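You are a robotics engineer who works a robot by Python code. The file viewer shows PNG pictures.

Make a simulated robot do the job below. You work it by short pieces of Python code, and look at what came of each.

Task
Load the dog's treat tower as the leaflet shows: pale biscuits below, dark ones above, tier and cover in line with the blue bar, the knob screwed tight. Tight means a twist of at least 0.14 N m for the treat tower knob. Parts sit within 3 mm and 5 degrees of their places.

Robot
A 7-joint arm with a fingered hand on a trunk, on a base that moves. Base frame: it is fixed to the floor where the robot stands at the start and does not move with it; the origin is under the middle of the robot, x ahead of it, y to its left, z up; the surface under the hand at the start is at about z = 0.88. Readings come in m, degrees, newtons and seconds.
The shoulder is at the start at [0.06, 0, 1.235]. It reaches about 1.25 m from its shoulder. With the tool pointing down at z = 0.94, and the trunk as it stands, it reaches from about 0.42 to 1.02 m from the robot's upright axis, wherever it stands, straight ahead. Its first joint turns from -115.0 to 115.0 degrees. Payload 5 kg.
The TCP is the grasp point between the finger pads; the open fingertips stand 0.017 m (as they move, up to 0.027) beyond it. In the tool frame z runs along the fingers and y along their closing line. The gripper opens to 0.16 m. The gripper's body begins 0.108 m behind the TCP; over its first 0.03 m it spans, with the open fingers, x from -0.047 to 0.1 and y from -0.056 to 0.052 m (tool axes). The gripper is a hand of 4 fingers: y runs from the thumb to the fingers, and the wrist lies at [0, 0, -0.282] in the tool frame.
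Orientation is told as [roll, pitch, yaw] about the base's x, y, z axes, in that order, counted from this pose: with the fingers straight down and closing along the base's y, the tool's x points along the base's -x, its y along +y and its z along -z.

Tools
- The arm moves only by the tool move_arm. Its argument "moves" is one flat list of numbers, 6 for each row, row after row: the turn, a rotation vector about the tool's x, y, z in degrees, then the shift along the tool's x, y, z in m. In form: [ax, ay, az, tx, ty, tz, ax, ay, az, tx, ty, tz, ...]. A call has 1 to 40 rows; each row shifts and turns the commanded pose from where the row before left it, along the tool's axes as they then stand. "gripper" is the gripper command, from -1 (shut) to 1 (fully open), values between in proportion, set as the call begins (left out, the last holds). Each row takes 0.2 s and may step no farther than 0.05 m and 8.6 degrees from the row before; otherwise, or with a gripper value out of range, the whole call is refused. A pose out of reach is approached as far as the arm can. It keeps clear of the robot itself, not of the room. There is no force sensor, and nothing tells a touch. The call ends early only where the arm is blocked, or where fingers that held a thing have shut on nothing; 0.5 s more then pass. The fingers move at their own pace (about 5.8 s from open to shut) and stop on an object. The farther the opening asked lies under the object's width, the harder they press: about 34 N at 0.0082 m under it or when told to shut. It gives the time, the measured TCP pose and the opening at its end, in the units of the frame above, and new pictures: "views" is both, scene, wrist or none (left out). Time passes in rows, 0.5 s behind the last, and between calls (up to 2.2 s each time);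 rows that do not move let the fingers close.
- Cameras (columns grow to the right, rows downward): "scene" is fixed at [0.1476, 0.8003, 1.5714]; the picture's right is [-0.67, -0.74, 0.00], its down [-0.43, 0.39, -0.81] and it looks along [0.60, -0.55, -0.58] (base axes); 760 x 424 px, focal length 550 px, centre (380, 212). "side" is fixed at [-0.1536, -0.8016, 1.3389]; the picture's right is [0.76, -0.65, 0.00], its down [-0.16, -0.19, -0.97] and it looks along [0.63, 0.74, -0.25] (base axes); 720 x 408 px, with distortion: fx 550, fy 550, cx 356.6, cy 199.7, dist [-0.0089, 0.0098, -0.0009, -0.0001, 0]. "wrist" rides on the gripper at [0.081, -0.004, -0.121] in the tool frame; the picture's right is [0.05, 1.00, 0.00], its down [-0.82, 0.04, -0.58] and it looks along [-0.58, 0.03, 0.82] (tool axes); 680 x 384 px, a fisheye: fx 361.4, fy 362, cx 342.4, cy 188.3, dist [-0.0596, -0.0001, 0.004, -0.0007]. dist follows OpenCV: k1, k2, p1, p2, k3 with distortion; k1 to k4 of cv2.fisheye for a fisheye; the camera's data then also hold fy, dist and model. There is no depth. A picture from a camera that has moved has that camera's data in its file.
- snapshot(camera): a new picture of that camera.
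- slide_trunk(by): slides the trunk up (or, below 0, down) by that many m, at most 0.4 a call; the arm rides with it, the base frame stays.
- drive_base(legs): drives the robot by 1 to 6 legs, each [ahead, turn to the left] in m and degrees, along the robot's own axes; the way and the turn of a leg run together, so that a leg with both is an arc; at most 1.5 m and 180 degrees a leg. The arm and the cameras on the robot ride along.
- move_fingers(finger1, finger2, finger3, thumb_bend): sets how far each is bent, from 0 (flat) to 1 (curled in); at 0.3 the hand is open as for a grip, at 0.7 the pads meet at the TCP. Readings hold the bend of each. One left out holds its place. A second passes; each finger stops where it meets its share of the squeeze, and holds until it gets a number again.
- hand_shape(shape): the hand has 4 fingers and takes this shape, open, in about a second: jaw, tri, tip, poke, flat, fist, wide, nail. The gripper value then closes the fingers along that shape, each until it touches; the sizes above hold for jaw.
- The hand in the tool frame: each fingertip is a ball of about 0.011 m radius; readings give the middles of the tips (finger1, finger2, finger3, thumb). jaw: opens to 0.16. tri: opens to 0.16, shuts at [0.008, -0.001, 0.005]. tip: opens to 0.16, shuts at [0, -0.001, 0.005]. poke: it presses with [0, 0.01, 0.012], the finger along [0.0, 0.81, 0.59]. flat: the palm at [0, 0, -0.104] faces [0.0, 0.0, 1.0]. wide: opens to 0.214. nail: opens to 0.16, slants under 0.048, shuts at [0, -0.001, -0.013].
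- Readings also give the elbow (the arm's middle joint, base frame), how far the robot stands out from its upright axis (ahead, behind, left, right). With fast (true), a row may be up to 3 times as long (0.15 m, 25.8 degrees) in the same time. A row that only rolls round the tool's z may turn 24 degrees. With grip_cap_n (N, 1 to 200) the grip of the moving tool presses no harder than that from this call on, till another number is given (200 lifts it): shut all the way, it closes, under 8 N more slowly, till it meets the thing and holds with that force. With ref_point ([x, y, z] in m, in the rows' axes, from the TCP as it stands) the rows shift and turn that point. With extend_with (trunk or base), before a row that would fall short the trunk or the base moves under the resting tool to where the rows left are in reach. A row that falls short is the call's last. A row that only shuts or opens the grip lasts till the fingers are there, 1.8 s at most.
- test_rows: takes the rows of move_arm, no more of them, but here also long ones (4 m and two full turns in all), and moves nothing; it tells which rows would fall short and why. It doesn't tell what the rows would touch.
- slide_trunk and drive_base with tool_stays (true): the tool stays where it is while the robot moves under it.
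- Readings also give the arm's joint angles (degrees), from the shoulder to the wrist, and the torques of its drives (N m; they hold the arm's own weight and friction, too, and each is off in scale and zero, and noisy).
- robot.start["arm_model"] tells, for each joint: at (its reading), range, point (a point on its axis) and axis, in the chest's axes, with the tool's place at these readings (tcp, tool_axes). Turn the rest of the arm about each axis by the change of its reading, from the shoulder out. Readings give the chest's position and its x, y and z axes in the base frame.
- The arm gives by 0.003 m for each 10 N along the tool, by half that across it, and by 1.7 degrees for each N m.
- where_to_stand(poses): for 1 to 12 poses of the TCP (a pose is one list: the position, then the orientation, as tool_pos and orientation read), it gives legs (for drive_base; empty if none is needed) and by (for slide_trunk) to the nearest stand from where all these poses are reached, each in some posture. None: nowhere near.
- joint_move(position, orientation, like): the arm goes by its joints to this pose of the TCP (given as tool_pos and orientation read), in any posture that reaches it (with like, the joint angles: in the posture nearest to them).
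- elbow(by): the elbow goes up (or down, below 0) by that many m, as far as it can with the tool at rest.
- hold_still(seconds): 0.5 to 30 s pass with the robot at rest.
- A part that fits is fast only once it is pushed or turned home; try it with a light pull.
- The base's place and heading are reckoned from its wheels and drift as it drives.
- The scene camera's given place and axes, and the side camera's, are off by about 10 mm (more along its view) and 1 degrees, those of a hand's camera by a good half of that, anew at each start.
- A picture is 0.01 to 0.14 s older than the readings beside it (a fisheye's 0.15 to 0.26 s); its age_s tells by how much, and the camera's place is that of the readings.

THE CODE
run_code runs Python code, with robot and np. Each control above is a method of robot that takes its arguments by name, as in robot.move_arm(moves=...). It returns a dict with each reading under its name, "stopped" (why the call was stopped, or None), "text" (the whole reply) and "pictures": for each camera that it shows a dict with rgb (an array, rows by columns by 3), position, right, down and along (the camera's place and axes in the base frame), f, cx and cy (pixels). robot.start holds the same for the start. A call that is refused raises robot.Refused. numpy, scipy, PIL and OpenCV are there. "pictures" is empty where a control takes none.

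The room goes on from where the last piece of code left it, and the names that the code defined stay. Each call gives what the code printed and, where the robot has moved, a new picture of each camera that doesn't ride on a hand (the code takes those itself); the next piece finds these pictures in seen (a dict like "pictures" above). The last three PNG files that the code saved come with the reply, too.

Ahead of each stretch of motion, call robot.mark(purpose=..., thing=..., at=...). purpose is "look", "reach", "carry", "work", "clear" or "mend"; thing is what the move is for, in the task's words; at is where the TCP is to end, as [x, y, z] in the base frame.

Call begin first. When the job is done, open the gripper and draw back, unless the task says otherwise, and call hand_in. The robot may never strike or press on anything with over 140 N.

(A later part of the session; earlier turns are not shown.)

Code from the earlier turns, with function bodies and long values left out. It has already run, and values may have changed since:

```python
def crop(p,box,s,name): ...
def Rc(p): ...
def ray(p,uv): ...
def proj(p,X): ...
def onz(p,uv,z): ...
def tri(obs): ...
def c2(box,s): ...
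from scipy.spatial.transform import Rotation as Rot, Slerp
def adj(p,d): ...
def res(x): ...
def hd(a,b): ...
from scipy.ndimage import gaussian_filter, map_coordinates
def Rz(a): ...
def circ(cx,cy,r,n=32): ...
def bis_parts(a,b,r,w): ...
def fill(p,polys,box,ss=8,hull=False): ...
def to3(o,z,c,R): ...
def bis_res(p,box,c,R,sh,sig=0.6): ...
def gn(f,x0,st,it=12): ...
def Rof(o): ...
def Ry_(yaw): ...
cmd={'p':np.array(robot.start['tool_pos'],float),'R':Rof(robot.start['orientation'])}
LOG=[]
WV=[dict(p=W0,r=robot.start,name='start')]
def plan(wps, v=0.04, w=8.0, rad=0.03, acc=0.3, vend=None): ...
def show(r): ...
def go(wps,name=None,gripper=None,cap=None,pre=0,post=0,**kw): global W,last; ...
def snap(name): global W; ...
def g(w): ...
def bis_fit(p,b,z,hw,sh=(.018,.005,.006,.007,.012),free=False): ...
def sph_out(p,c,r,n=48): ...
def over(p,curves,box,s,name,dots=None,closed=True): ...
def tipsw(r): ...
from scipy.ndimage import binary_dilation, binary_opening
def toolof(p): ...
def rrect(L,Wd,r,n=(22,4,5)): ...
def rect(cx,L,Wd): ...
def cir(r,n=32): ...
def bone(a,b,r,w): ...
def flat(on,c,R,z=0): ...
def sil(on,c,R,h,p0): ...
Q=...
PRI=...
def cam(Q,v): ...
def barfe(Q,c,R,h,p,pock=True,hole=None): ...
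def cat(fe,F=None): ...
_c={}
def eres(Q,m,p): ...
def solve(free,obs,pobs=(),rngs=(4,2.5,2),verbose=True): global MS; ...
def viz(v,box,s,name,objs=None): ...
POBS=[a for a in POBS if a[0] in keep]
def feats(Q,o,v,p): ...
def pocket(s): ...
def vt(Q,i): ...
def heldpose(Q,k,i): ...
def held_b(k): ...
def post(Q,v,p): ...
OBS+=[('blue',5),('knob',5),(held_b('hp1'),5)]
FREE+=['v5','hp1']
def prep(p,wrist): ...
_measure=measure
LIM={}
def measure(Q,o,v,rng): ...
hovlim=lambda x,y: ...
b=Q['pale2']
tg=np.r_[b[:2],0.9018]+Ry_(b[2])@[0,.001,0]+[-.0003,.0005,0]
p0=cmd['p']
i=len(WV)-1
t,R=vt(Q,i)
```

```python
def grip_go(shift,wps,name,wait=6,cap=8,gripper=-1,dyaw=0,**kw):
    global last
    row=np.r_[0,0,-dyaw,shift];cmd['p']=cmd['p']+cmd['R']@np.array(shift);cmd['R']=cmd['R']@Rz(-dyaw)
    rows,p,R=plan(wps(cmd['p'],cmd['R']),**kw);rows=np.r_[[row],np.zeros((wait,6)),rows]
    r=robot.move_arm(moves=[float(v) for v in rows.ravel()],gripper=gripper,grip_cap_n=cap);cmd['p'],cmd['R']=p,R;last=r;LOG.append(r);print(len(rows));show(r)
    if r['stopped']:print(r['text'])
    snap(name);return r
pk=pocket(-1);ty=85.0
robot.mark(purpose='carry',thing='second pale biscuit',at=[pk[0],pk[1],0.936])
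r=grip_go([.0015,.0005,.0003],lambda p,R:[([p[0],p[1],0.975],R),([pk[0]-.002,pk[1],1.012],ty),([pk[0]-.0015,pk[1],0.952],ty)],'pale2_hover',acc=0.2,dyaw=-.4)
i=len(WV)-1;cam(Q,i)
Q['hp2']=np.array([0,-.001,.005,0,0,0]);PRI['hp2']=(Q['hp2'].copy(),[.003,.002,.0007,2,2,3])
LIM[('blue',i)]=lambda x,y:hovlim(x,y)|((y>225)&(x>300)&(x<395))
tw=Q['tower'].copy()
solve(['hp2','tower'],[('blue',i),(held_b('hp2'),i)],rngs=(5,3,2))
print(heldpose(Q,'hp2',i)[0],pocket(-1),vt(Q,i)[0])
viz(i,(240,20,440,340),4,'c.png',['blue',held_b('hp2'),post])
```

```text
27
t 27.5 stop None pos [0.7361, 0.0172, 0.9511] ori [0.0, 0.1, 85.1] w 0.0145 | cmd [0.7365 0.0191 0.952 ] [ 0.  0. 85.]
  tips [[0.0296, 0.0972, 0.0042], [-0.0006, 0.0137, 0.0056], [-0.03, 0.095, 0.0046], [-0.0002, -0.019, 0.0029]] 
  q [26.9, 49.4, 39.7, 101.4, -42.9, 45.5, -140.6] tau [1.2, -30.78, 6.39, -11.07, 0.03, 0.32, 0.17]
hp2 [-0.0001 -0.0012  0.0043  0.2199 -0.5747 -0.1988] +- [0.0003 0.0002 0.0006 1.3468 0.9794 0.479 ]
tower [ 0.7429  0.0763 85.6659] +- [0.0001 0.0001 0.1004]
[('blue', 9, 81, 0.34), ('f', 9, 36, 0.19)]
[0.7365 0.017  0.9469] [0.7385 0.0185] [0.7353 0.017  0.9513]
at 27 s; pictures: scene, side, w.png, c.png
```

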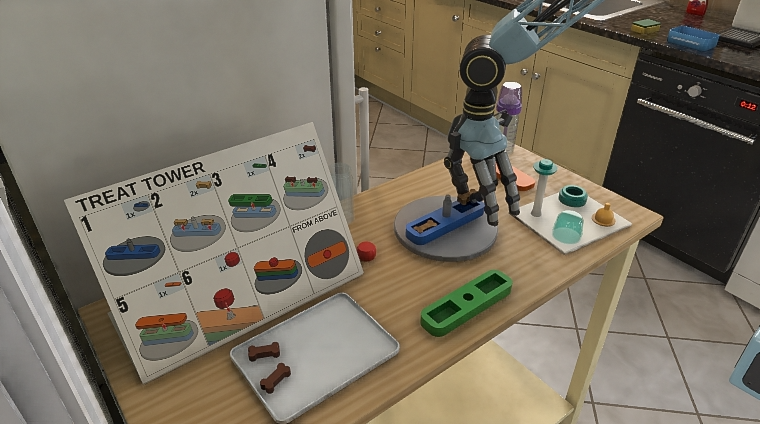

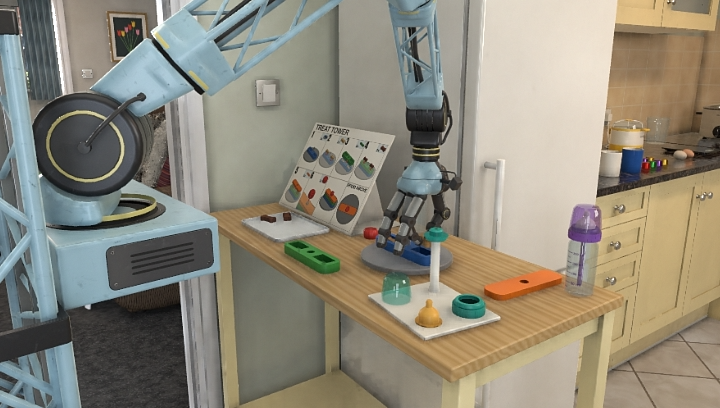

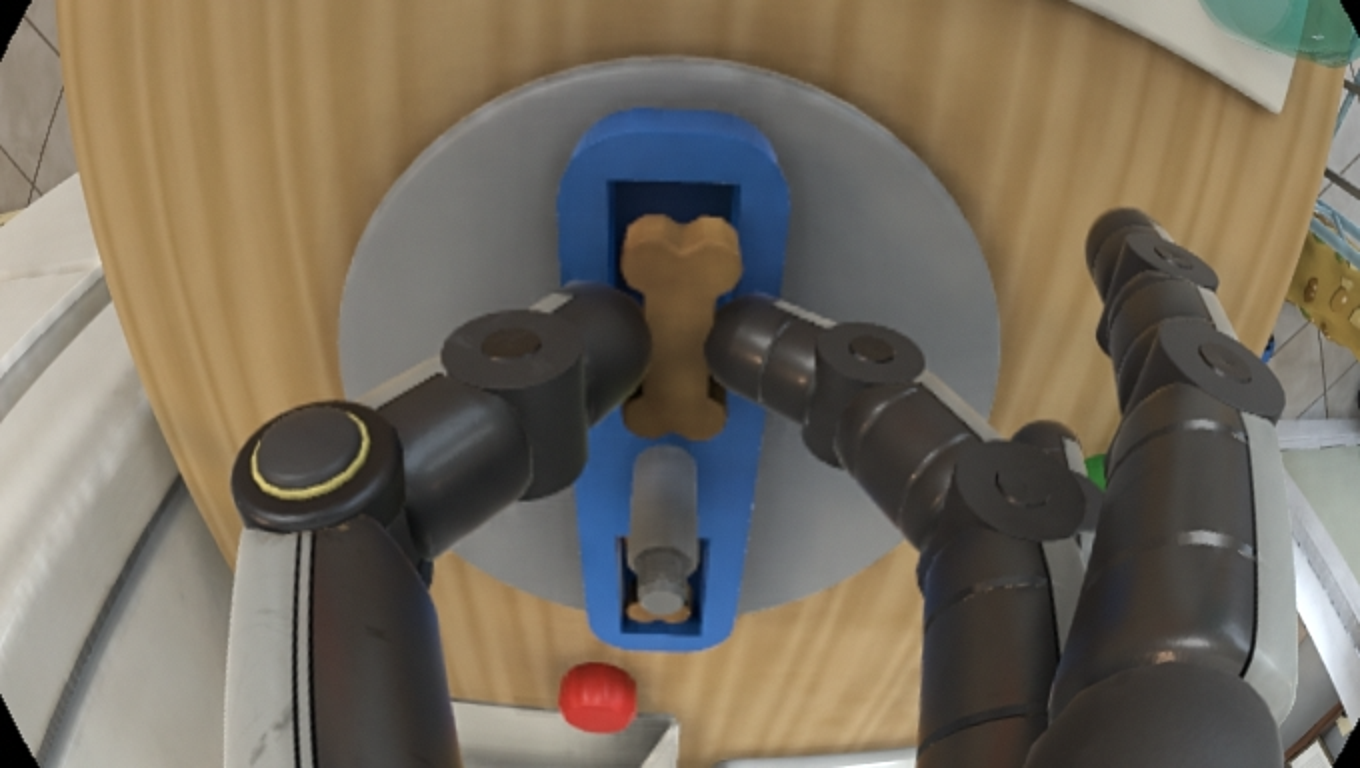

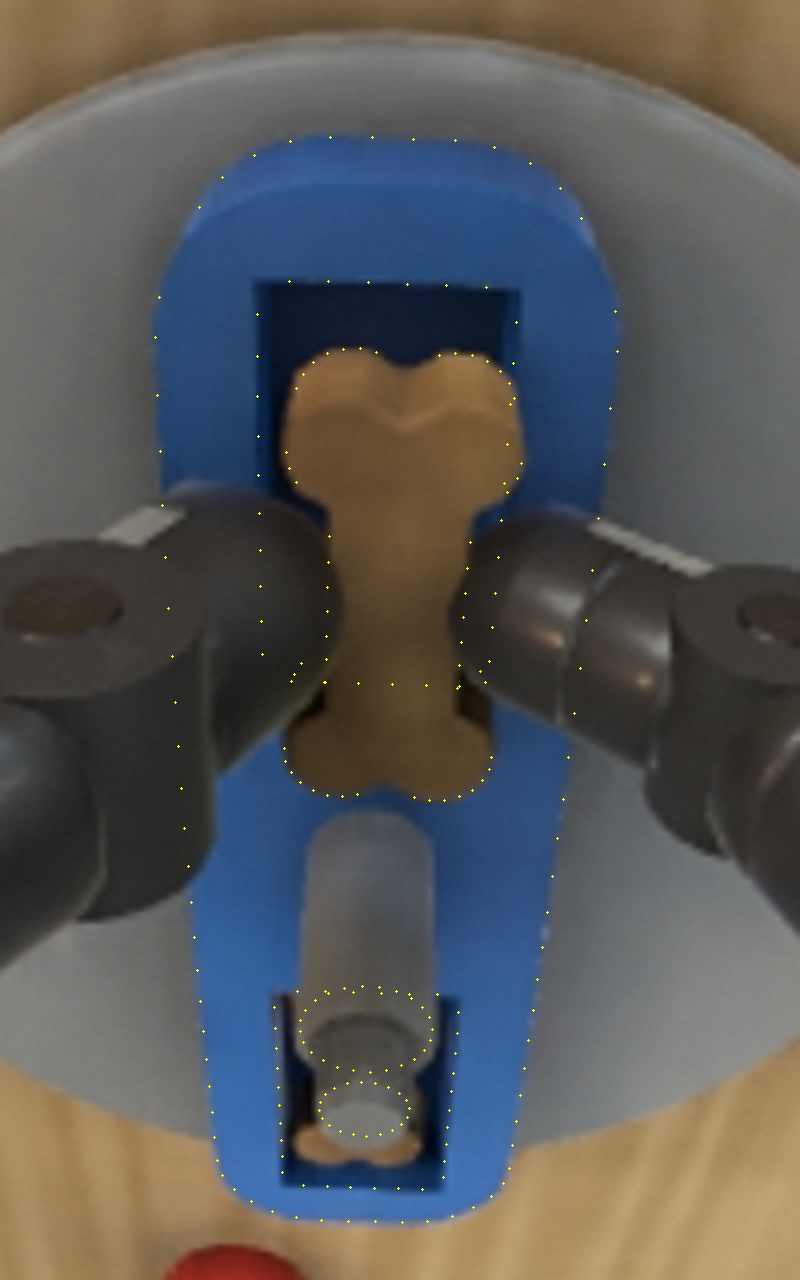

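```python
tg=cmd['p']+[.0016,.0014,0];tg[2]=.9366
robot.mark(purpose='carry',thing='second pale biscuit',at=list(tg))
r=go([(tg,85.6)],v=0.015,name='pale2_low')
robot.mark(purpose='clear',thing='second pale biscuit',at=list(tg))
r=go([],gripper=g(0.034),post=1,name='pale2_rel')
print([(i,v['name']) for i,v in enumerate(WV)])
```

```text
4 rows
t 28.6 stop None pos [0.7382, 0.0193, 0.9364] ori [0.0, -0.1, 85.6] w 0.0145 | cmd [0.7381 0.0205 0.9366] [ 0.   0.  85.6]
  tips [[0.0296, 0.0972, 0.0042], [-0.0006, 0.0137, 0.0056], [-0.03, 0.095, 0.0046], [-0.0002, -0.019, 0.0029]] 
  q [26.2, 50.7, 38.9, 101.0, -43.8, 44.6, -140.4] tau [1.09, -31.48, 6.64, -10.26, 0.02, 0.33, 0.15]
1 rows
t 30.3 stop None pos [0.7383, 0.0192, 0.9368] ori [0.0, -0.1, 85.6] w 0.0339 | cmd [0.7381 0.0205 0.9366] [ 0.   0.  85.6]
  tips [[0.0299, 0.1247, -0.0142], [0.0003, 0.027, 0.0064], [-0.0296, 0.1231, -0.0129], [0.0005, -0.0303, 0.0038]] 
  q [26.2, 50.7, 38.9, 101.0, -43.8, 44.7, -140.4] tau [0.77, -30.68, 6.22, -10.09, 0.33, 0.5, 0.12]
[(0, 'start'), (1, 'pass'), (2, 'pale1_above'), (3, 'pale1_down'), (4, 'pale1_grip'), (5, 'pale1_hover'), (6, 'pale1_low'), (7, 'pale1_rel'), (8, 'pale2_down'), (9, 'pale2_hover'), (10, 'pale2_low'), (11, 'pale2_rel')]
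at 30 s; pictures: scene, side, w.png
```

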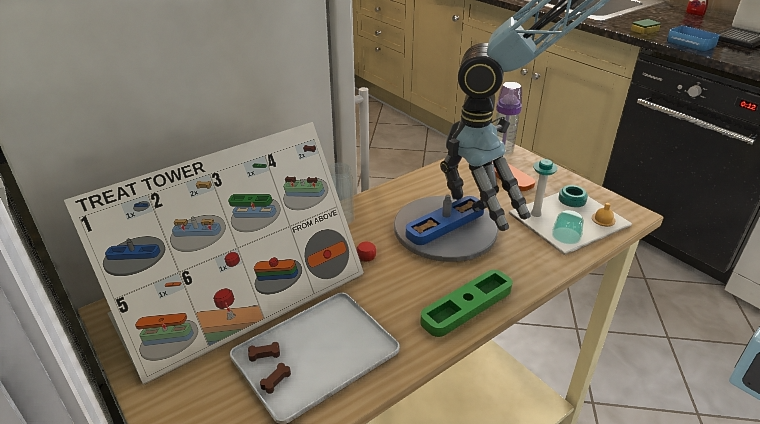

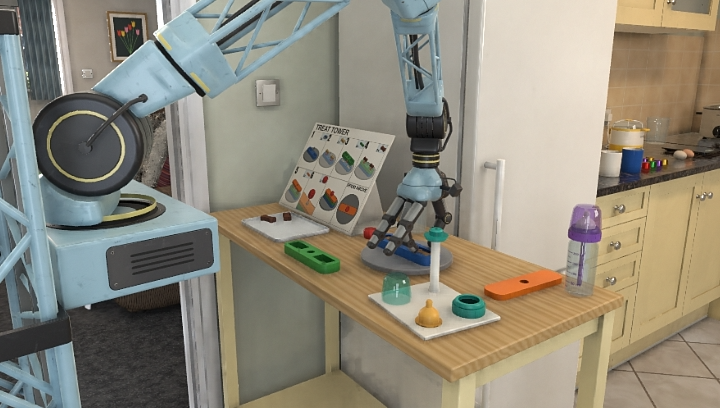

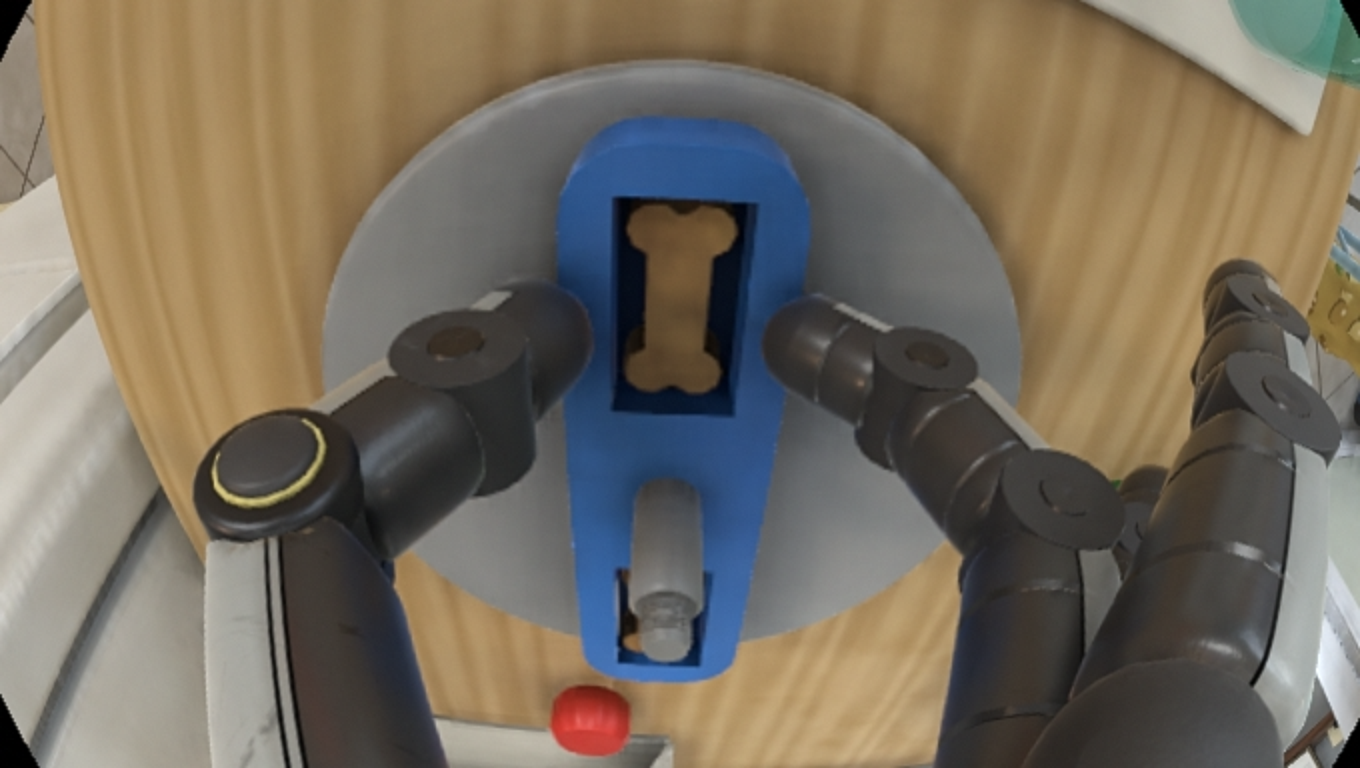

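```python
Q['pale2']=Q['tmp'].copy()
for i in(7,8,9,11):cam(Q,i);FREE.append('v%d'%i)
for k in list(PRI):
    if k[0]=='v':PRI[k]=(0,[.0006]*3+[.0012]*3)
LIM[('blue',11)]=lambda x,y:~((y>235)&(x>313)&(x<353)&(y<333))
OBS+=[('blue',7),('knob',7),('pale2',8),('dark1',8),('dark2',8),('blue',9),('knob',9),('blue',11),('knob',11)]
solve(FREE,OBS,POBS,rngs=(3,2,2))
def inpock(k,lev):
    def f(Q,v,p):
        t=Q['tower'];h=Q[k];c=np.r_[t[:2],Q['zt'][0]+Q['h'][:lev].sum()]+Rz(t[2])@h[:3]
        o,n=bone(*Q['bone'][:4]);return [flat((o,n),c,Rz(t[2]+h[3]))]
    return f
Q['ip1']=np.array([.058,0,-.004,0]);Q['ip2']=np.array([-.058,0,-.004,0])
solve(['ip1','ip2'],[(inpock('ip1',2),7),(inpock('ip2',2),11)])
viz(7,(270,0,420,240),5,'a.png',['blue',inpock('ip1',2),post]);viz(11,(270,50,420,350),4,'b.png',['blue',inpock('ip2',2),post])
```

```text
S [-0.0024 -0.0063 -0.0218  0.0063 -0.0001  0.0033] +- [0.0021 0.0022 0.0019 0.002  0.0019 0.0017]
D [ 0.0056  0.0015  0.0005  0.005  -0.0074 -0.0028] +- [0.0036 0.0029 0.0025 0.0021 0.0027 0.0014]
M [ 0.0003  0.001  -0.0007  0.0032 -0.0012  0.003 ] +- [0.0005 0.0005 0.0007 0.0013 0.0013 0.0012]
v0 [ 0.0002  0.0005 -0.0001 -0.0015  0.0002 -0.001 ] +- [0.0006 0.0005 0.0005 0.001  0.001  0.0009]
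v1 [ 0.0007 -0.0008 -0.0009  0.002   0.0007 -0.    ] +- [0.0004 0.0004 0.0003 0.001  0.0009 0.0009]
v2 [-0.0005 -0.0004  0.0004  0.0005 -0.0002 -0.0001] +- [0.0004 0.0004 0.0004 0.0011 0.0011 0.0011]
tipr [0.0102 0.0123] +- [0.0003 0.0003]
zt [0.8799] +- [0.0007]
tower [ 0.7436  0.0773 85.2412] +- [0.0005 0.0005 0.0898]
green [ 0.563   0.2178 85.4069] +- [0.0005 0.0005 0.1319]
orange [  0.8121  -0.2032 171.1832] +- [0.0008 0.0007 0.2256]
knob [0.7902 0.2601] +- [0.0006 0.0006]
bar [0.0978 0.0269 0.0187] +- [0.0002 0.0001 0.0004]
pock [0.058  0.0279 0.015 ] +- [0.0001 0.0001 0.0001]
h [0.016  0.0219 0.0219 0.0132] +- [0.0005 0.0004 0.0003 0.0004]
hole [0.0092 0.0093] +- [0.0002 0.0003]
kn [0.0168 0.0242] +- [0.0003 0.0005]
bone [0.0185 0.0054 0.0061 0.0071 0.0122] +- [0.0001 0.0001 0.0002 0.0001 0.0003]
zb [0.8972] +- [0.0006]
pale1 [ 0.6327  0.4464 84.9551] +- [0.0005 0.0005 0.2984]
pale2 [ 0.6908  0.4862 27.9268] +- [0.0006 0.0006 0.4335]
dark1 [ 0.7101  0.5499 60.0381] +- [0.0006 0.0007 0.3591]
dark2 [  0.6538   0.5647 102.5023] +- [0.0006 0.0007 0.3444]
v3 [ 0.0003 -0.     -0.0001 -0.0001 -0.      0.0005] +- [0.0004 0.0004 0.0004 0.0011 0.0011 0.001 ]
tipo [ 0.0001  0.0006  0.0001  0.0001 -0.0005 -0.0002] +- [0.0004 0.0006 0.0007 0.0004 0.0006 0.0007]
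v5 [-0.0003 -0.0001  0.     -0.0001 -0.0001 -0.0002] +- [0.0003 0.0004 0.0004 0.0011 0.0011 0.0011]
hp1 [-0.0019 -0.0011  0.0047 -1.2752 -0.0043  0.1456] +- [0.0005 0.0005 0.0008 1.2812 1.1969 0.4526]
v7 [ 0.0005  0.0003  0.0002 -0.0001  0.0006 -0.0001] +- [0.0003 0.0003 0.0004 0.0011 0.0011 0.0011]
v8 [-0.0004  0.0007 -0.0005 -0.0006 -0.0002 -0.0001] +- [0.0005 0.0004 0.0004 0.0011 0.0012 0.0011]
v9 [-0.0001 -0.      0.0004  0.0002 -0.0014  0.0017] +- [0.0004 0.0004 0.0004 0.001  0.0011 0.0011]
v11 [-0.0002  0.      0.0002 -0.0002  0.0004 -0.0006] +- [0.0003 0.0004 0.0004 0.001  0.0011 0.0011]
[('tipf', 2, 19, 0.33), ('tipt', 2, 17, 0.83), ('tipf', 1, 19, 0.14), ('tipt', 1, 17, 1.27), ('blue', 'S', 104, 0.1), ('blue', 'D', 114, 0.1), ('blue', 1, 120, 0.13), ('green', 'S', 152, 0.08), ('green', 'D', 148, 0.1), ('green', 1, 108, 0.09), ('knob', 'S', 24, 0.15), ('knob', 'D', 24, 0.1), ('knob', 1, 24, 0.23), ('orange', 'S', 88, 0.08), ('orange', 'D', 86, 0.15), ('orange', 0, 81, 0.21), ('orange', 1, 52, 0.2), ('green', 0, 115, 0.11), ('pale1', 'S', 54, 0.09), ('pale1', 1, 49, 0.18), ('pale2', 'S', 54, 0.1), ('pale2', 1, 54, 0.16), ('dark1', 'S', 54, 0.14), ('dark1', 1, 53, 0.22), ('dark2', 'S', 54, 0.13), ('dark2', 1, 53, 0.22), ('pale1', 2, 54, 0.24), ('dark2', 2, 53, 0.14), ('dark1', 2, 31, 0.12), ('pale1', 3, 37, 0.2), ('dark1', 3, 43, 0.14), ('dark2', 3, 52, 0.19), ('blue', 5, 29, 0.22), ('knob', 5, 20, 0.2), ('f', 5, 35, 0.18), ('blue', 7, 55, 0.14), ('knob', 7, 24, 0.25), ('pale2', 8, 36, 0.2), ('dark1', 8, 24, 0.16), ('dark2', 8, 30, 0.17), ('blue', 9, 76, 0.3), ('knob', 9, 24, 0.49), ('blue', 11, 103, 0.2), ('knob', 11, 24, 0.18)]
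ip1 [ 0.0578 -0.001  -0.0036 -0.1159] +- [0.0004 0.0001 0.0006 0.3502]
ip2 [-0.0588 -0.0004 -0.0033 -0.3639] +- [0.0004 0.0001 0.0007 0.3544]
[('f', 7, 51, 0.19), ('f', 11, 52, 0.18)]
at 30 s; pictures: a.png, b.png
```

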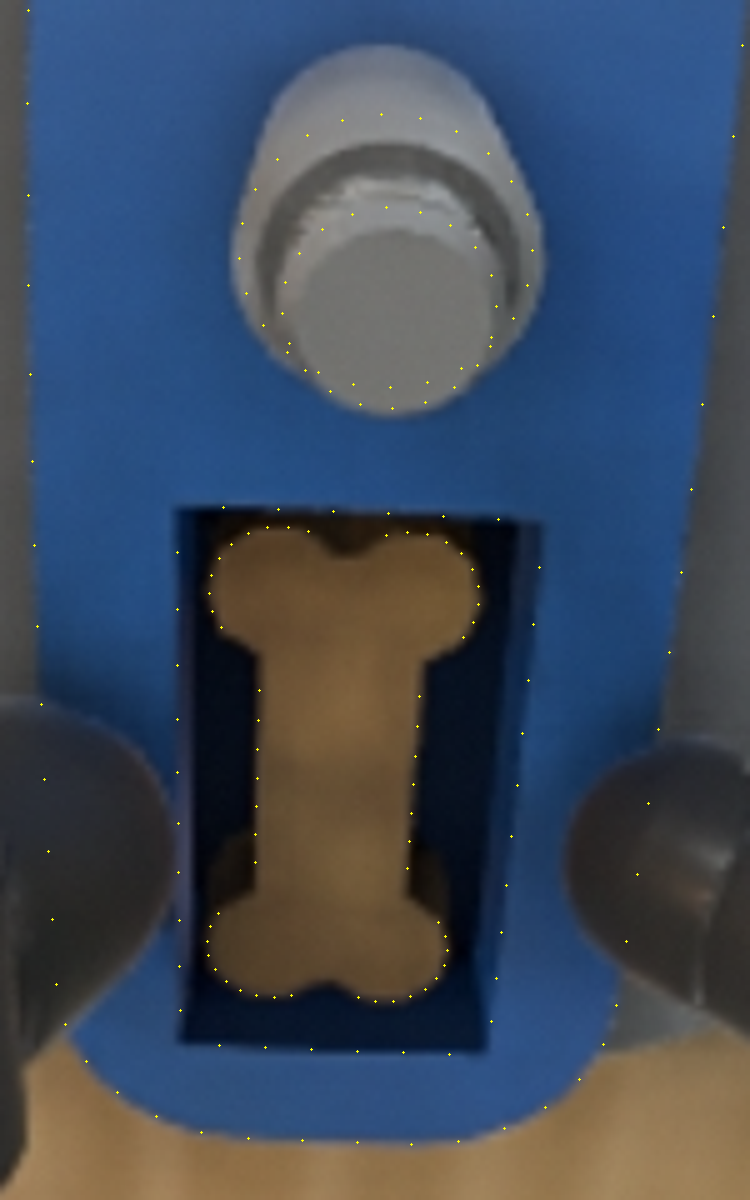

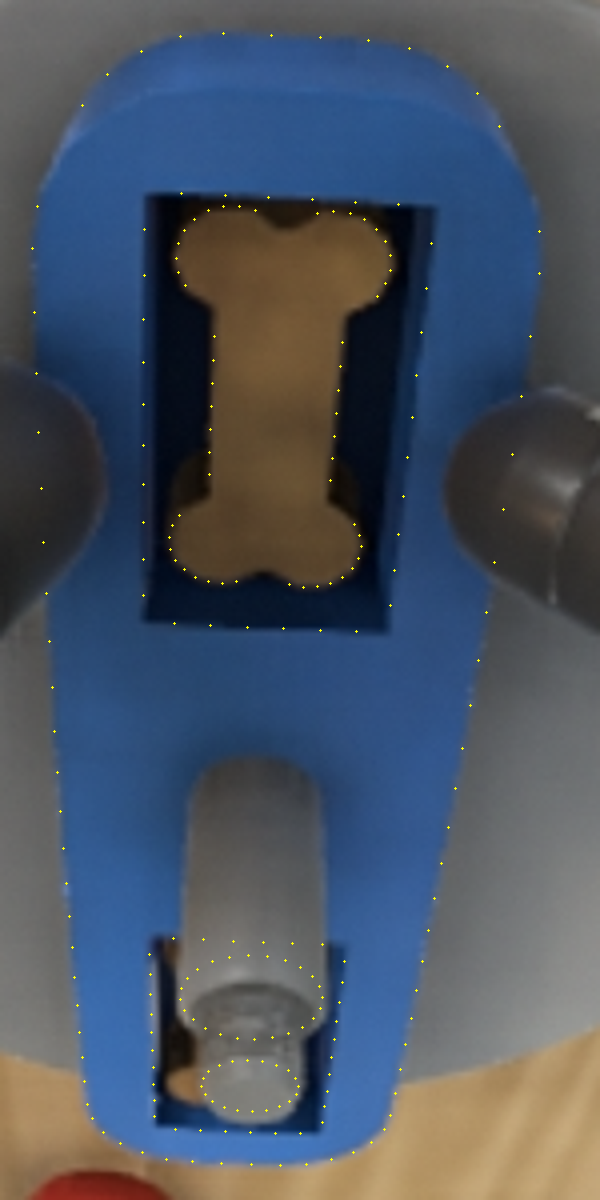

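```python
b=Q['green'];tg=np.r_[b[:2],0.8995]+[-.0008,.001,0]
robot.mark(purpose='reach',thing='green tier',at=list(tg))
p0=cmd['p']
r=go([([p0[0]-.002,p0[1]+.005,1.0],85.5)],gripper=g(0.08))
r=robot.hand_shape(shape='jaw');show(r)
r=go([([tg[0],tg[1],0.985],b[2]),([tg[0],tg[1],0.925],b[2])],name='green_above',gripper=g(0.078),v=0.03,vend=0.2)
```

```text
5 rows
t 31.6 stop None pos [0.7356, 0.0242, 1.0005] ori [-0.1, 0.0, 85.6] w 0.0793 | cmd [0.7361 0.0255 1.    ] [ 0.   0.  85.5]
  tips [[0.0299, 0.1247, -0.0142], [0.0002, 0.0501, 0.0071], [-0.0296, 0.1231, -0.0129], [-0.0006, -0.0522, 0.0041]] 
  q [28.2, 46.0, 42.5, 101.1, -40.0, 49.2, -142.6] tau [-0.78, -29.21, 6.43, -11.65, 0.22, 0.38, 0.08]
t 32.5 stop None pos [0.7354, 0.0238, 0.9995] ori [0.0, -0.1, 85.6] w 0.1599 | cmd [0.7361 0.0255 1.    ] [ 0.   0.  85.5]
  tips [[0.0297, 0.0911, 0.0065], [-0.0001, 0.0903, 0.0067], [-0.0293, 0.0904, 0.0056], [0.0004, -0.0904, 0.0047]] 
  q [28.2, 46.1, 42.4, 101.0, -40.0, 49.2, -142.6] tau [0.58, -29.62, 6.46, -12.01, 0.06, 0.4, 0.09]
15 rows
t 36.2 stop None pos [0.5624, 0.218, 0.9253] ori [0.0, -0.1, 85.6] w 0.0784 | cmd [0.5622 0.2188 0.925 ] [ 0.    0.   85.41]
  tips [[0.0302, 0.0502, 0.0078], [-0.0008, 0.0491, 0.0065], [-0.0301, 0.0487, 0.0059], [-0.0003, -0.0521, 0.0041]] 
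  q [6.0, 42.0, 35.6, 121.0, -47.3, 32.0, -110.9] tau [-0.17, -26.87, 4.65, -8.09, 0.05, 0.16, 0.19]
at 36 s; pictures: scene, side, w.png
```

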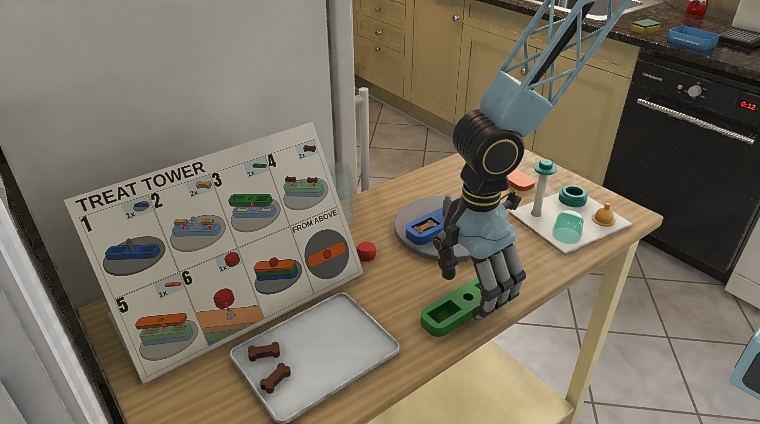

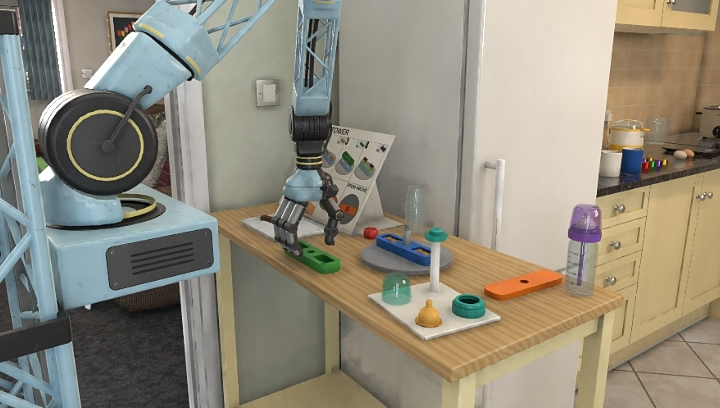

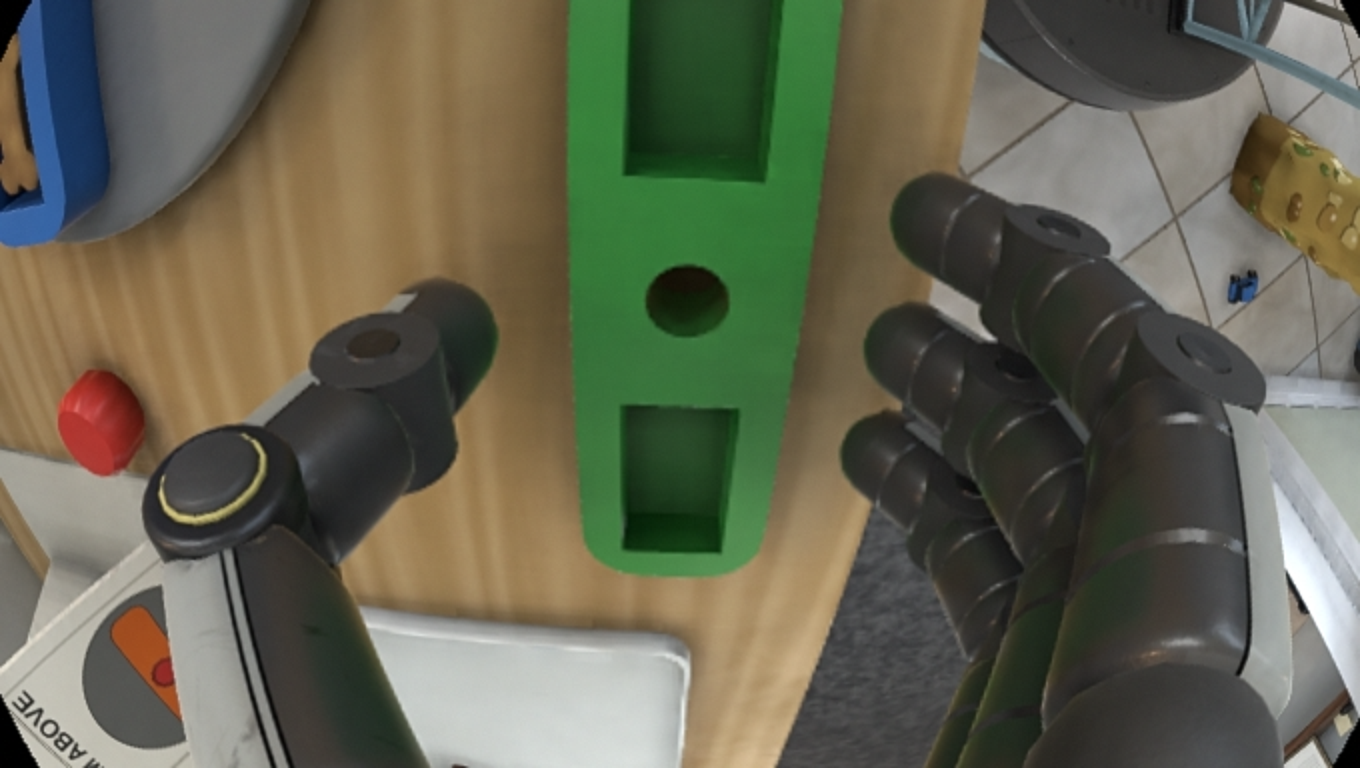

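```python
i=len(WV)-1;cam(Q,i);g0=Q['green'].copy()
solve(['green'],[('green',i)]);t,R=vt(Q,i);d=R.T@(np.r_[Q['green'][:2],.902]-t);print(d)
tg=cmd['p']+cmd['R']@[d[0],d[1]+.001,0];tg[2]=.8995
robot.mark(purpose='reach',thing='green tier',at=list(tg))
r=go([(tg,Q['green'][2]-.1)],gripper=g(0.066),v=0.02)
r=go([],gripper=-1,cap=15,post=1,name='green_grip')
```

```text
green [ 0.5623  0.2187 85.4402] +- [0.0001 0.0001 0.0728]
[('green', 12, 122, 0.22)]
[-0.0003  0.0007  0.0227]
5 rows
t 37.4 stop None pos [0.5606, 0.2188, 0.8989] ori [0.0, 0.0, 85.6] w 0.0663 | cmd [0.5605 0.2193 0.8995] [ 0.    0.   85.34]
  tips [[0.0307, 0.0439, 0.0068], [0.0005, 0.0443, 0.0062], [-0.0294, 0.0437, 0.006], [0.0, -0.0463, 0.0045]] 
  q [3.6, 44.1, 32.9, 120.9, -49.9, 29.6, -108.4] tau [0.0, -26.28, 4.07, -7.18, -0.01, 0.21, 0.05]
1 rows
t 39.0 stop None pos [0.5605, 0.2189, 0.8985] ori [0.1, 0.0, 85.6] w 0.0492 | cmd [0.5605 0.2193 0.8995] [ 0.    0.   85.34]
  tips [[0.0299, 0.0347, 0.0063], [-0.0004, 0.0353, 0.0059], [-0.0307, 0.0344, 0.0056], [0.0004, -0.0374, 0.0041]] 
  q [3.7, 44.1, 32.9, 120.9, -49.8, 29.6, -108.4] tau [0.73, -26.49, 4.81, -7.65, 0.08, 0.32, 0.09]
at 39 s; pictures: scene, side, w.png
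```

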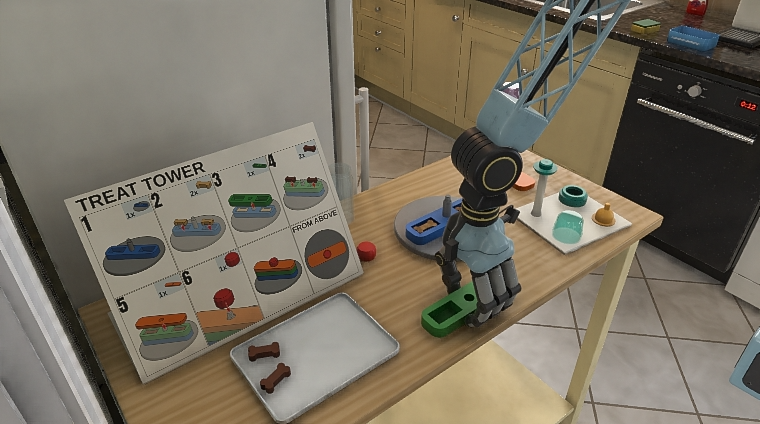

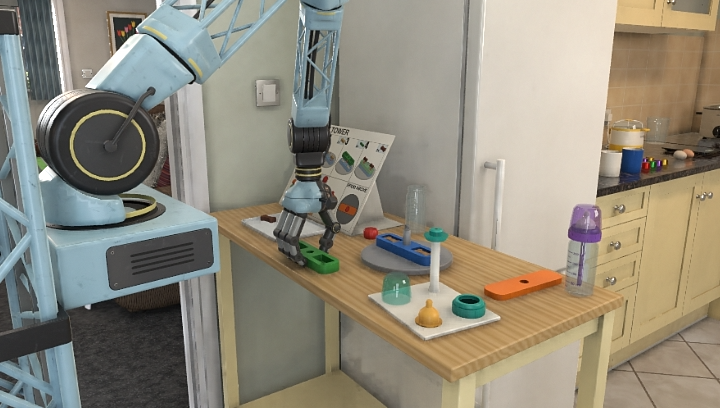

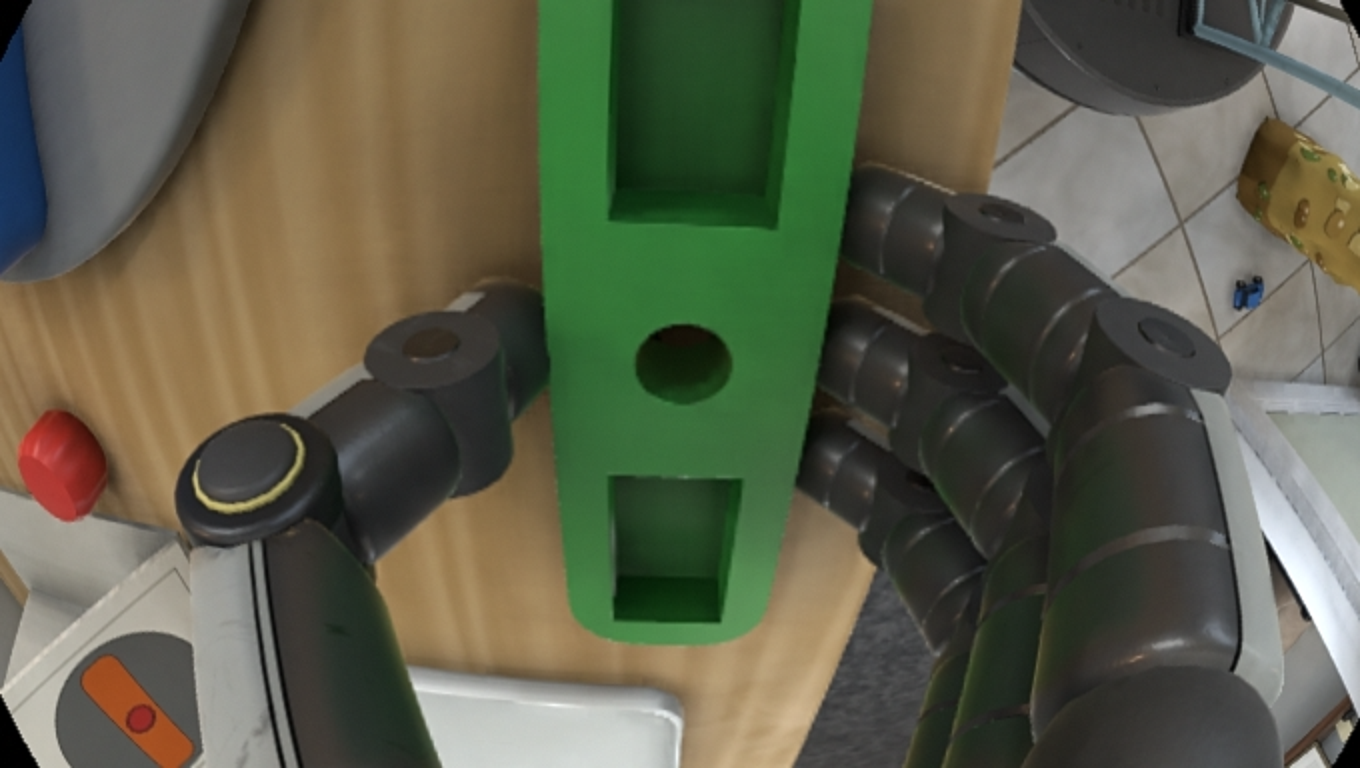

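```python
def held_bar(k,green=True):
    def f(Q,v,p):
        c,R=heldpose(Q,k,v[1] if isinstance(v,tuple) else v);return barfe(Q,c,R,Q['h'][2 if green else 3],p,green,Q['hole'][0 if green else 1])
    return f
i=len(WV)-1;cam(Q,i)
Q['hg']=np.array([0,-.001,-.003,0,0,0]);PRI['hg']=(Q['hg'].copy(),[.003,.003,.002,2,2,3]);hg=held_bar('hg')
solve(['hg'],[(hg,i)])
tw=Q['tower'];yaw=tw[2]-Q['hg'][5]-.1
tg=np.r_[tw[:2],0]-Ry_(yaw)@Q['hg'][:3]+[0,.0009,0];tg[2]=.992
robot.mark(purpose='carry',thing='green tier',at=[tg[0],tg[1],0.937])
p0=cmd['p']
r=go([([p0[0],p0[1],0.995],cmd['R']),([tg[0],tg[1],1.012],yaw),(tg,yaw)],name='green_hover',v=0.03,acc=0.2)
i=len(WV)-1;cam(Q,i)
solve(['hg'],[(hg,i)])
c,R=heldpose(Q,'hg',i);print(c,c-.022*R[:,2],Rot.from_matrix(R).as_euler('xyz',degrees=True),Q['tower'])
viz(('S',i),(390,150,510,270),8,'a.png',[hg,'blue',post]);viz(('D',i),(355,180,465,280),8,'b.png',[hg,'blue',post])
```

```text
hg [ 0.0006 -0.0002 -0.0044 -0.847   0.1214 -0.285 ] +- [0.0002 0.0001 0.0003 0.6563 0.1447 0.0652]
[('f', 13, 112, 0.21)]
17 rows
t 42.7 stop None pos [0.7449, 0.0775, 0.9921] ori [0.2, 0.1, 85.1] w 0.0492 | cmd [0.7435 0.0788 0.992 ] [ 0.    0.   85.43]
  tips [[0.0299, 0.0347, 0.0063], [-0.0004, 0.0353, 0.0059], [-0.0307, 0.0344, 0.0056], [0.0004, -0.0374, 0.0041]] 
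  q [22.6, 47.5, 41.4, 98.8, -39.8, 49.5, -138.5] tau [0.02, -31.88, 6.32, -12.02, 0.0, 0.25, 0.12]
hg [ 0.0005 -0.0002 -0.0043 -0.9657 -0.0026 -0.3022] +- [0.0002 0.0001 0.0003 0.6558 0.1479 0.0669]
[('f', 14, 113, 0.23)]
[0.7457 0.0763 0.9972] [0.746  0.0763 0.9753] [-0.9256 -0.0482 84.7164] [ 0.7436  0.0773 85.2412]
at 43 s; pictures: scene, side, w.png, a.png, b.png
```

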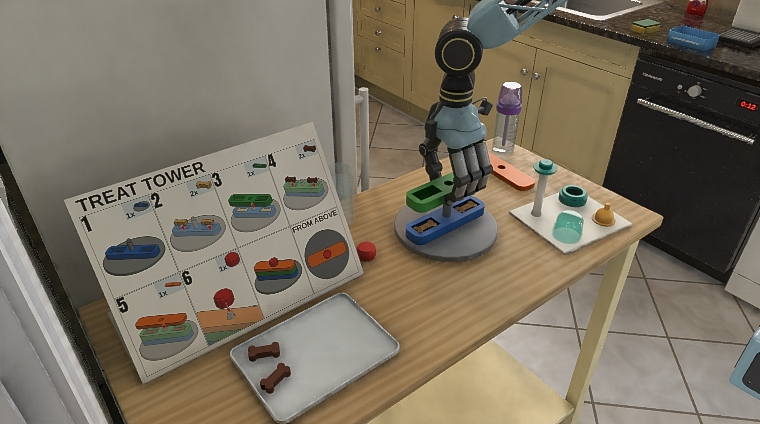

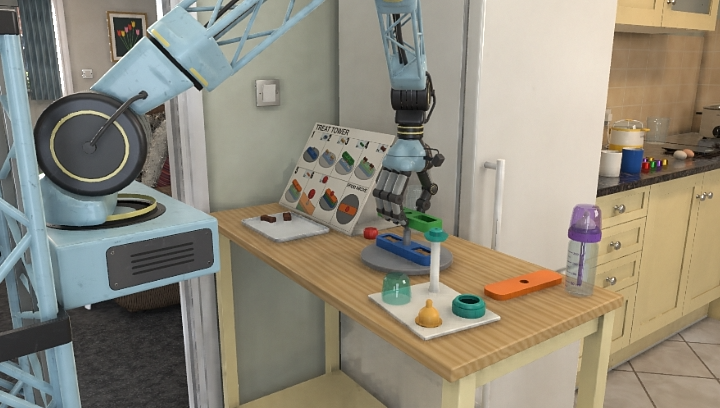

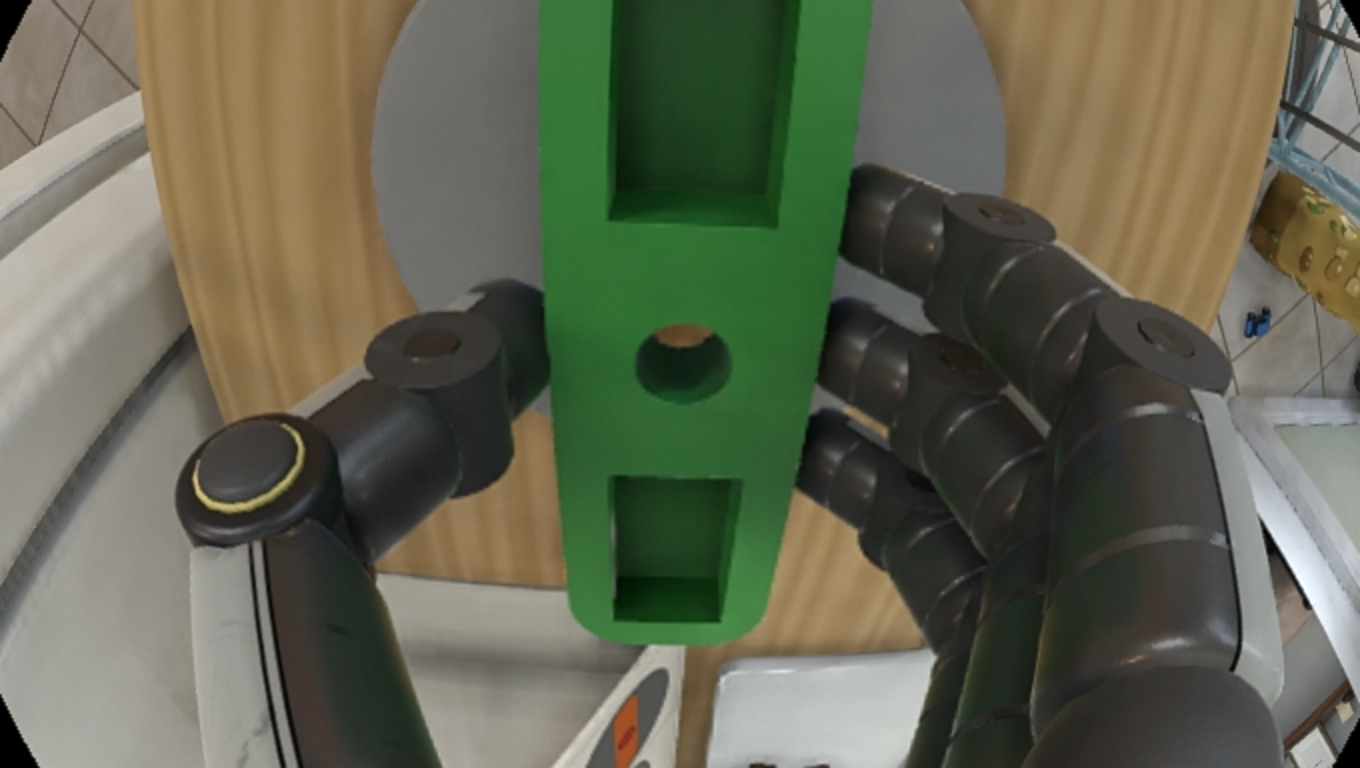

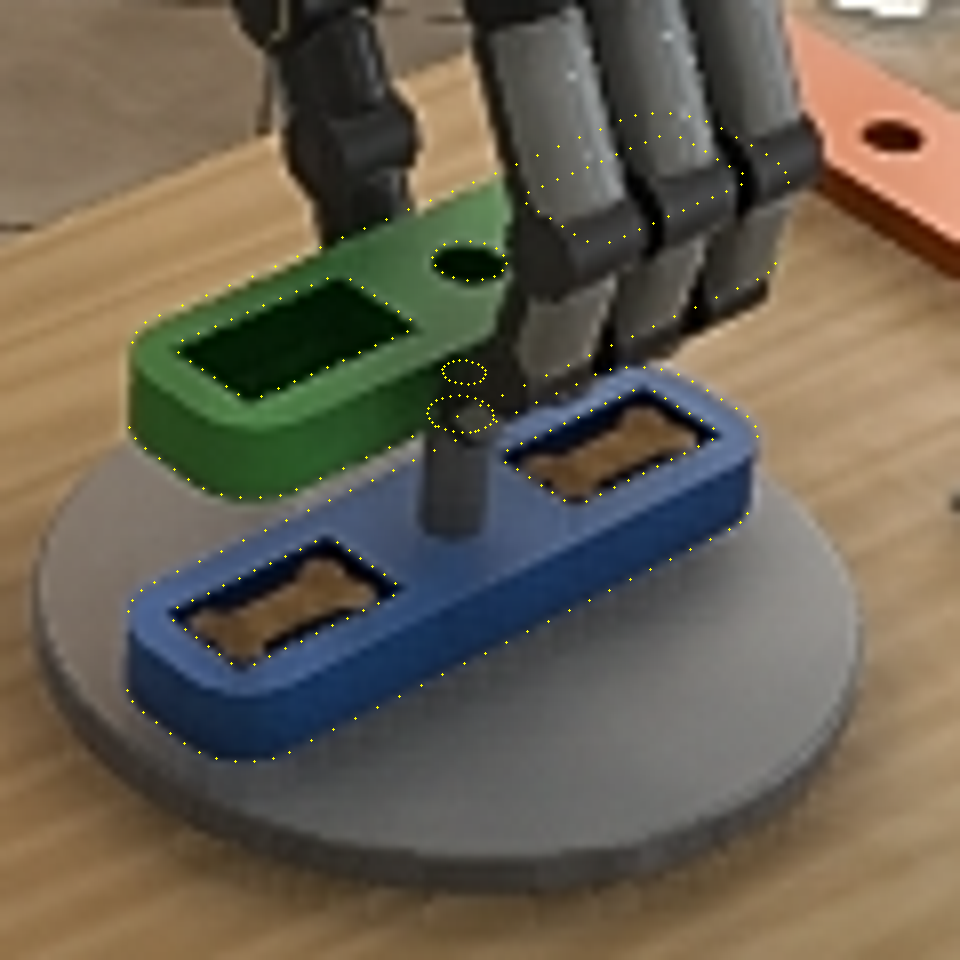

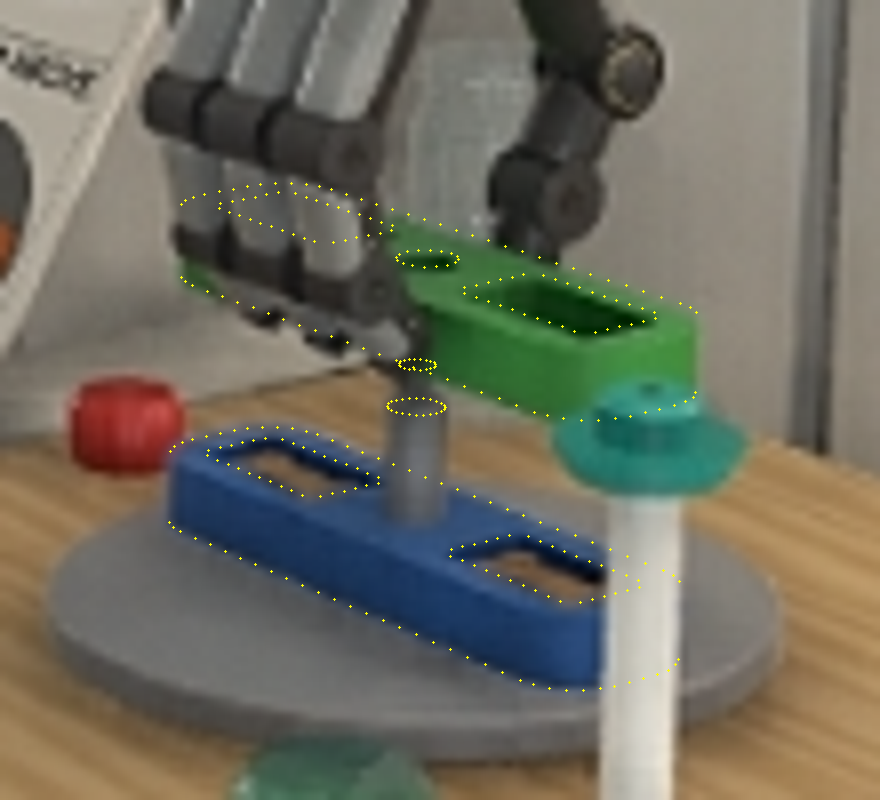

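```python
LIM[(hg,('S',i))]=lambda x,y:(x<441)|((x<452)&(y<188))
LIM[(hg,('D',i))]=lambda x,y:((x>410)&(y<226))|((x>404)&(y<216))|((x>411)&(x<424))
solve(['hg','v%d'%i],[(hg,i),(hg,('S',i)),(hg,('D',i))],rngs=(2,2))
c,R=heldpose(Q,'hg',i);print(c,c-.022*R[:,2],Rot.from_matrix(R).as_euler('xyz',degrees=True),Q['tower'])
tw=Q['tower'].copy();solve(['tower'],[('blue',('S',i)),('blue',('D',i))],rngs=(2,));Q['tower']=tw
def freebar(k,green=True):
    def f(Q,v,p): h=Q[k];return barfe(Q,h[:3],Rz(h[3]),Q['h'][2 if green else 3],p,green,Q['hole'][0])
    return f
Q['fg']=np.r_[c,84.8];fg=freebar('fg');LIM[(fg,('S',i))]=LIM[(hg,('S',i))];LIM[(fg,('D',i))]=LIM[(hg,('D',i))]
solve(['fg'],[(fg,('S',i)),(fg,('D',i))],rngs=(2,2))
```

```text
hg [ 0.0003 -0.0002 -0.0039 -0.4586 -0.1739 -0.3242] +- [0.0002 0.0001 0.0002 0.5562 0.1279 0.0691]
v14 [ 0.0003 -0.0004  0.0004  0.0003  0.0003  0.    ] +- [0.0003 0.0003 0.0003 0.001  0.001  0.001 ]
[('f', 14, 113, 0.3), ('f', ('S', 14), 75, 0.09), ('f', ('D', 14), 64, 0.21)]
[0.7454 0.0764 0.9962] [0.7456 0.0765 0.9742] [-0.4062 -0.202  84.7026] [ 0.7436  0.0773 85.2412]
tower [ 0.7436  0.0775 85.0585] +- [0.0003 0.0005 0.32  ]
[('blue', ('S', 14), 91, 0.08), ('blue', ('D', 14), 105, 0.21)]
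fg [ 0.7457  0.0757  0.9957 84.3856] +- [0.0008 0.0006 0.0004 0.5066]
[('f', ('S', 14), 73, 0.08), ('f', ('D', 14), 68, 0.11)]
at 43 s; pictures: none, as the robot has not moved
```

```python
tg=cmd['p']+[-.0018,.001,0];yaw=85.85
r=go([(tg-[0,0,.006],yaw),(tg-[0,0,.017],yaw)],v=0.01,name='green_tip',rad=0.003)
def chk(hf,k,h,dy=0):
    i=len(WV)-1;cam(Q,i)
    LIM[(hf,('S',i))]=lambda x,y:(x<441)|((x<452)&(y<188+dy))
    LIM[(hf,('D',i))]=lambda x,y:((x>410)&(y<226))|((x>404)&(y<216+dy))|((x>411)&(x<423))
    solve([k,'v%d'%i],[(hf,i),(hf,('S',i)),(hf,('D',i))],rngs=(2.5,2,2))
    c,R=heldpose(Q,k,i);print(c,c-h*R[:,2],Rot.from_matrix(R).as_euler('xyz',degrees=True),Q['tower']);return c,R
c,R=chk(hg,'hg',.022,7)
```

```text
5 rows
t 44.0 stop None pos [0.7415, 0.0792, 0.9742] ori [0.1, 0.1, 85.7] w 0.0492 | cmd [0.7417 0.0798 0.975 ] [ 0.    0.   85.85]
  tips [[0.0299, 0.0347, 0.0063], [-0.0004, 0.0353, 0.0059], [-0.0307, 0.0344, 0.0056], [0.0004, -0.0374, 0.0041]] 
  q [22.0, 48.4, 40.5, 99.5, -40.9, 48.0, -137.9] tau [1.02, -31.96, 6.88, -11.55, 0.1, 0.29, 0.15]
hg [ 0.0004 -0.0002 -0.0042 -0.7236 -0.0443 -0.3225] +- [0.0002 0.0001 0.0002 0.5671 0.1306 0.0657]
v15 [-0.0001 -0.      0.0001 -0.0001 -0.0001  0.0001] +- [0.0003 0.0003 0.0003 0.001  0.001  0.001 ]
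[('f', 15, 110, 0.24), ('f', ('S', 15), 71, 0.08), ('f', ('D', 15), 46, 0.14)]
[0.7419 0.0774 0.9783] [0.7421 0.0774 0.9563] [-0.6698 -0.016  85.2793] [ 0.7436  0.0773 85.2412]
at 44 s; pictures: scene, side, w.png
```

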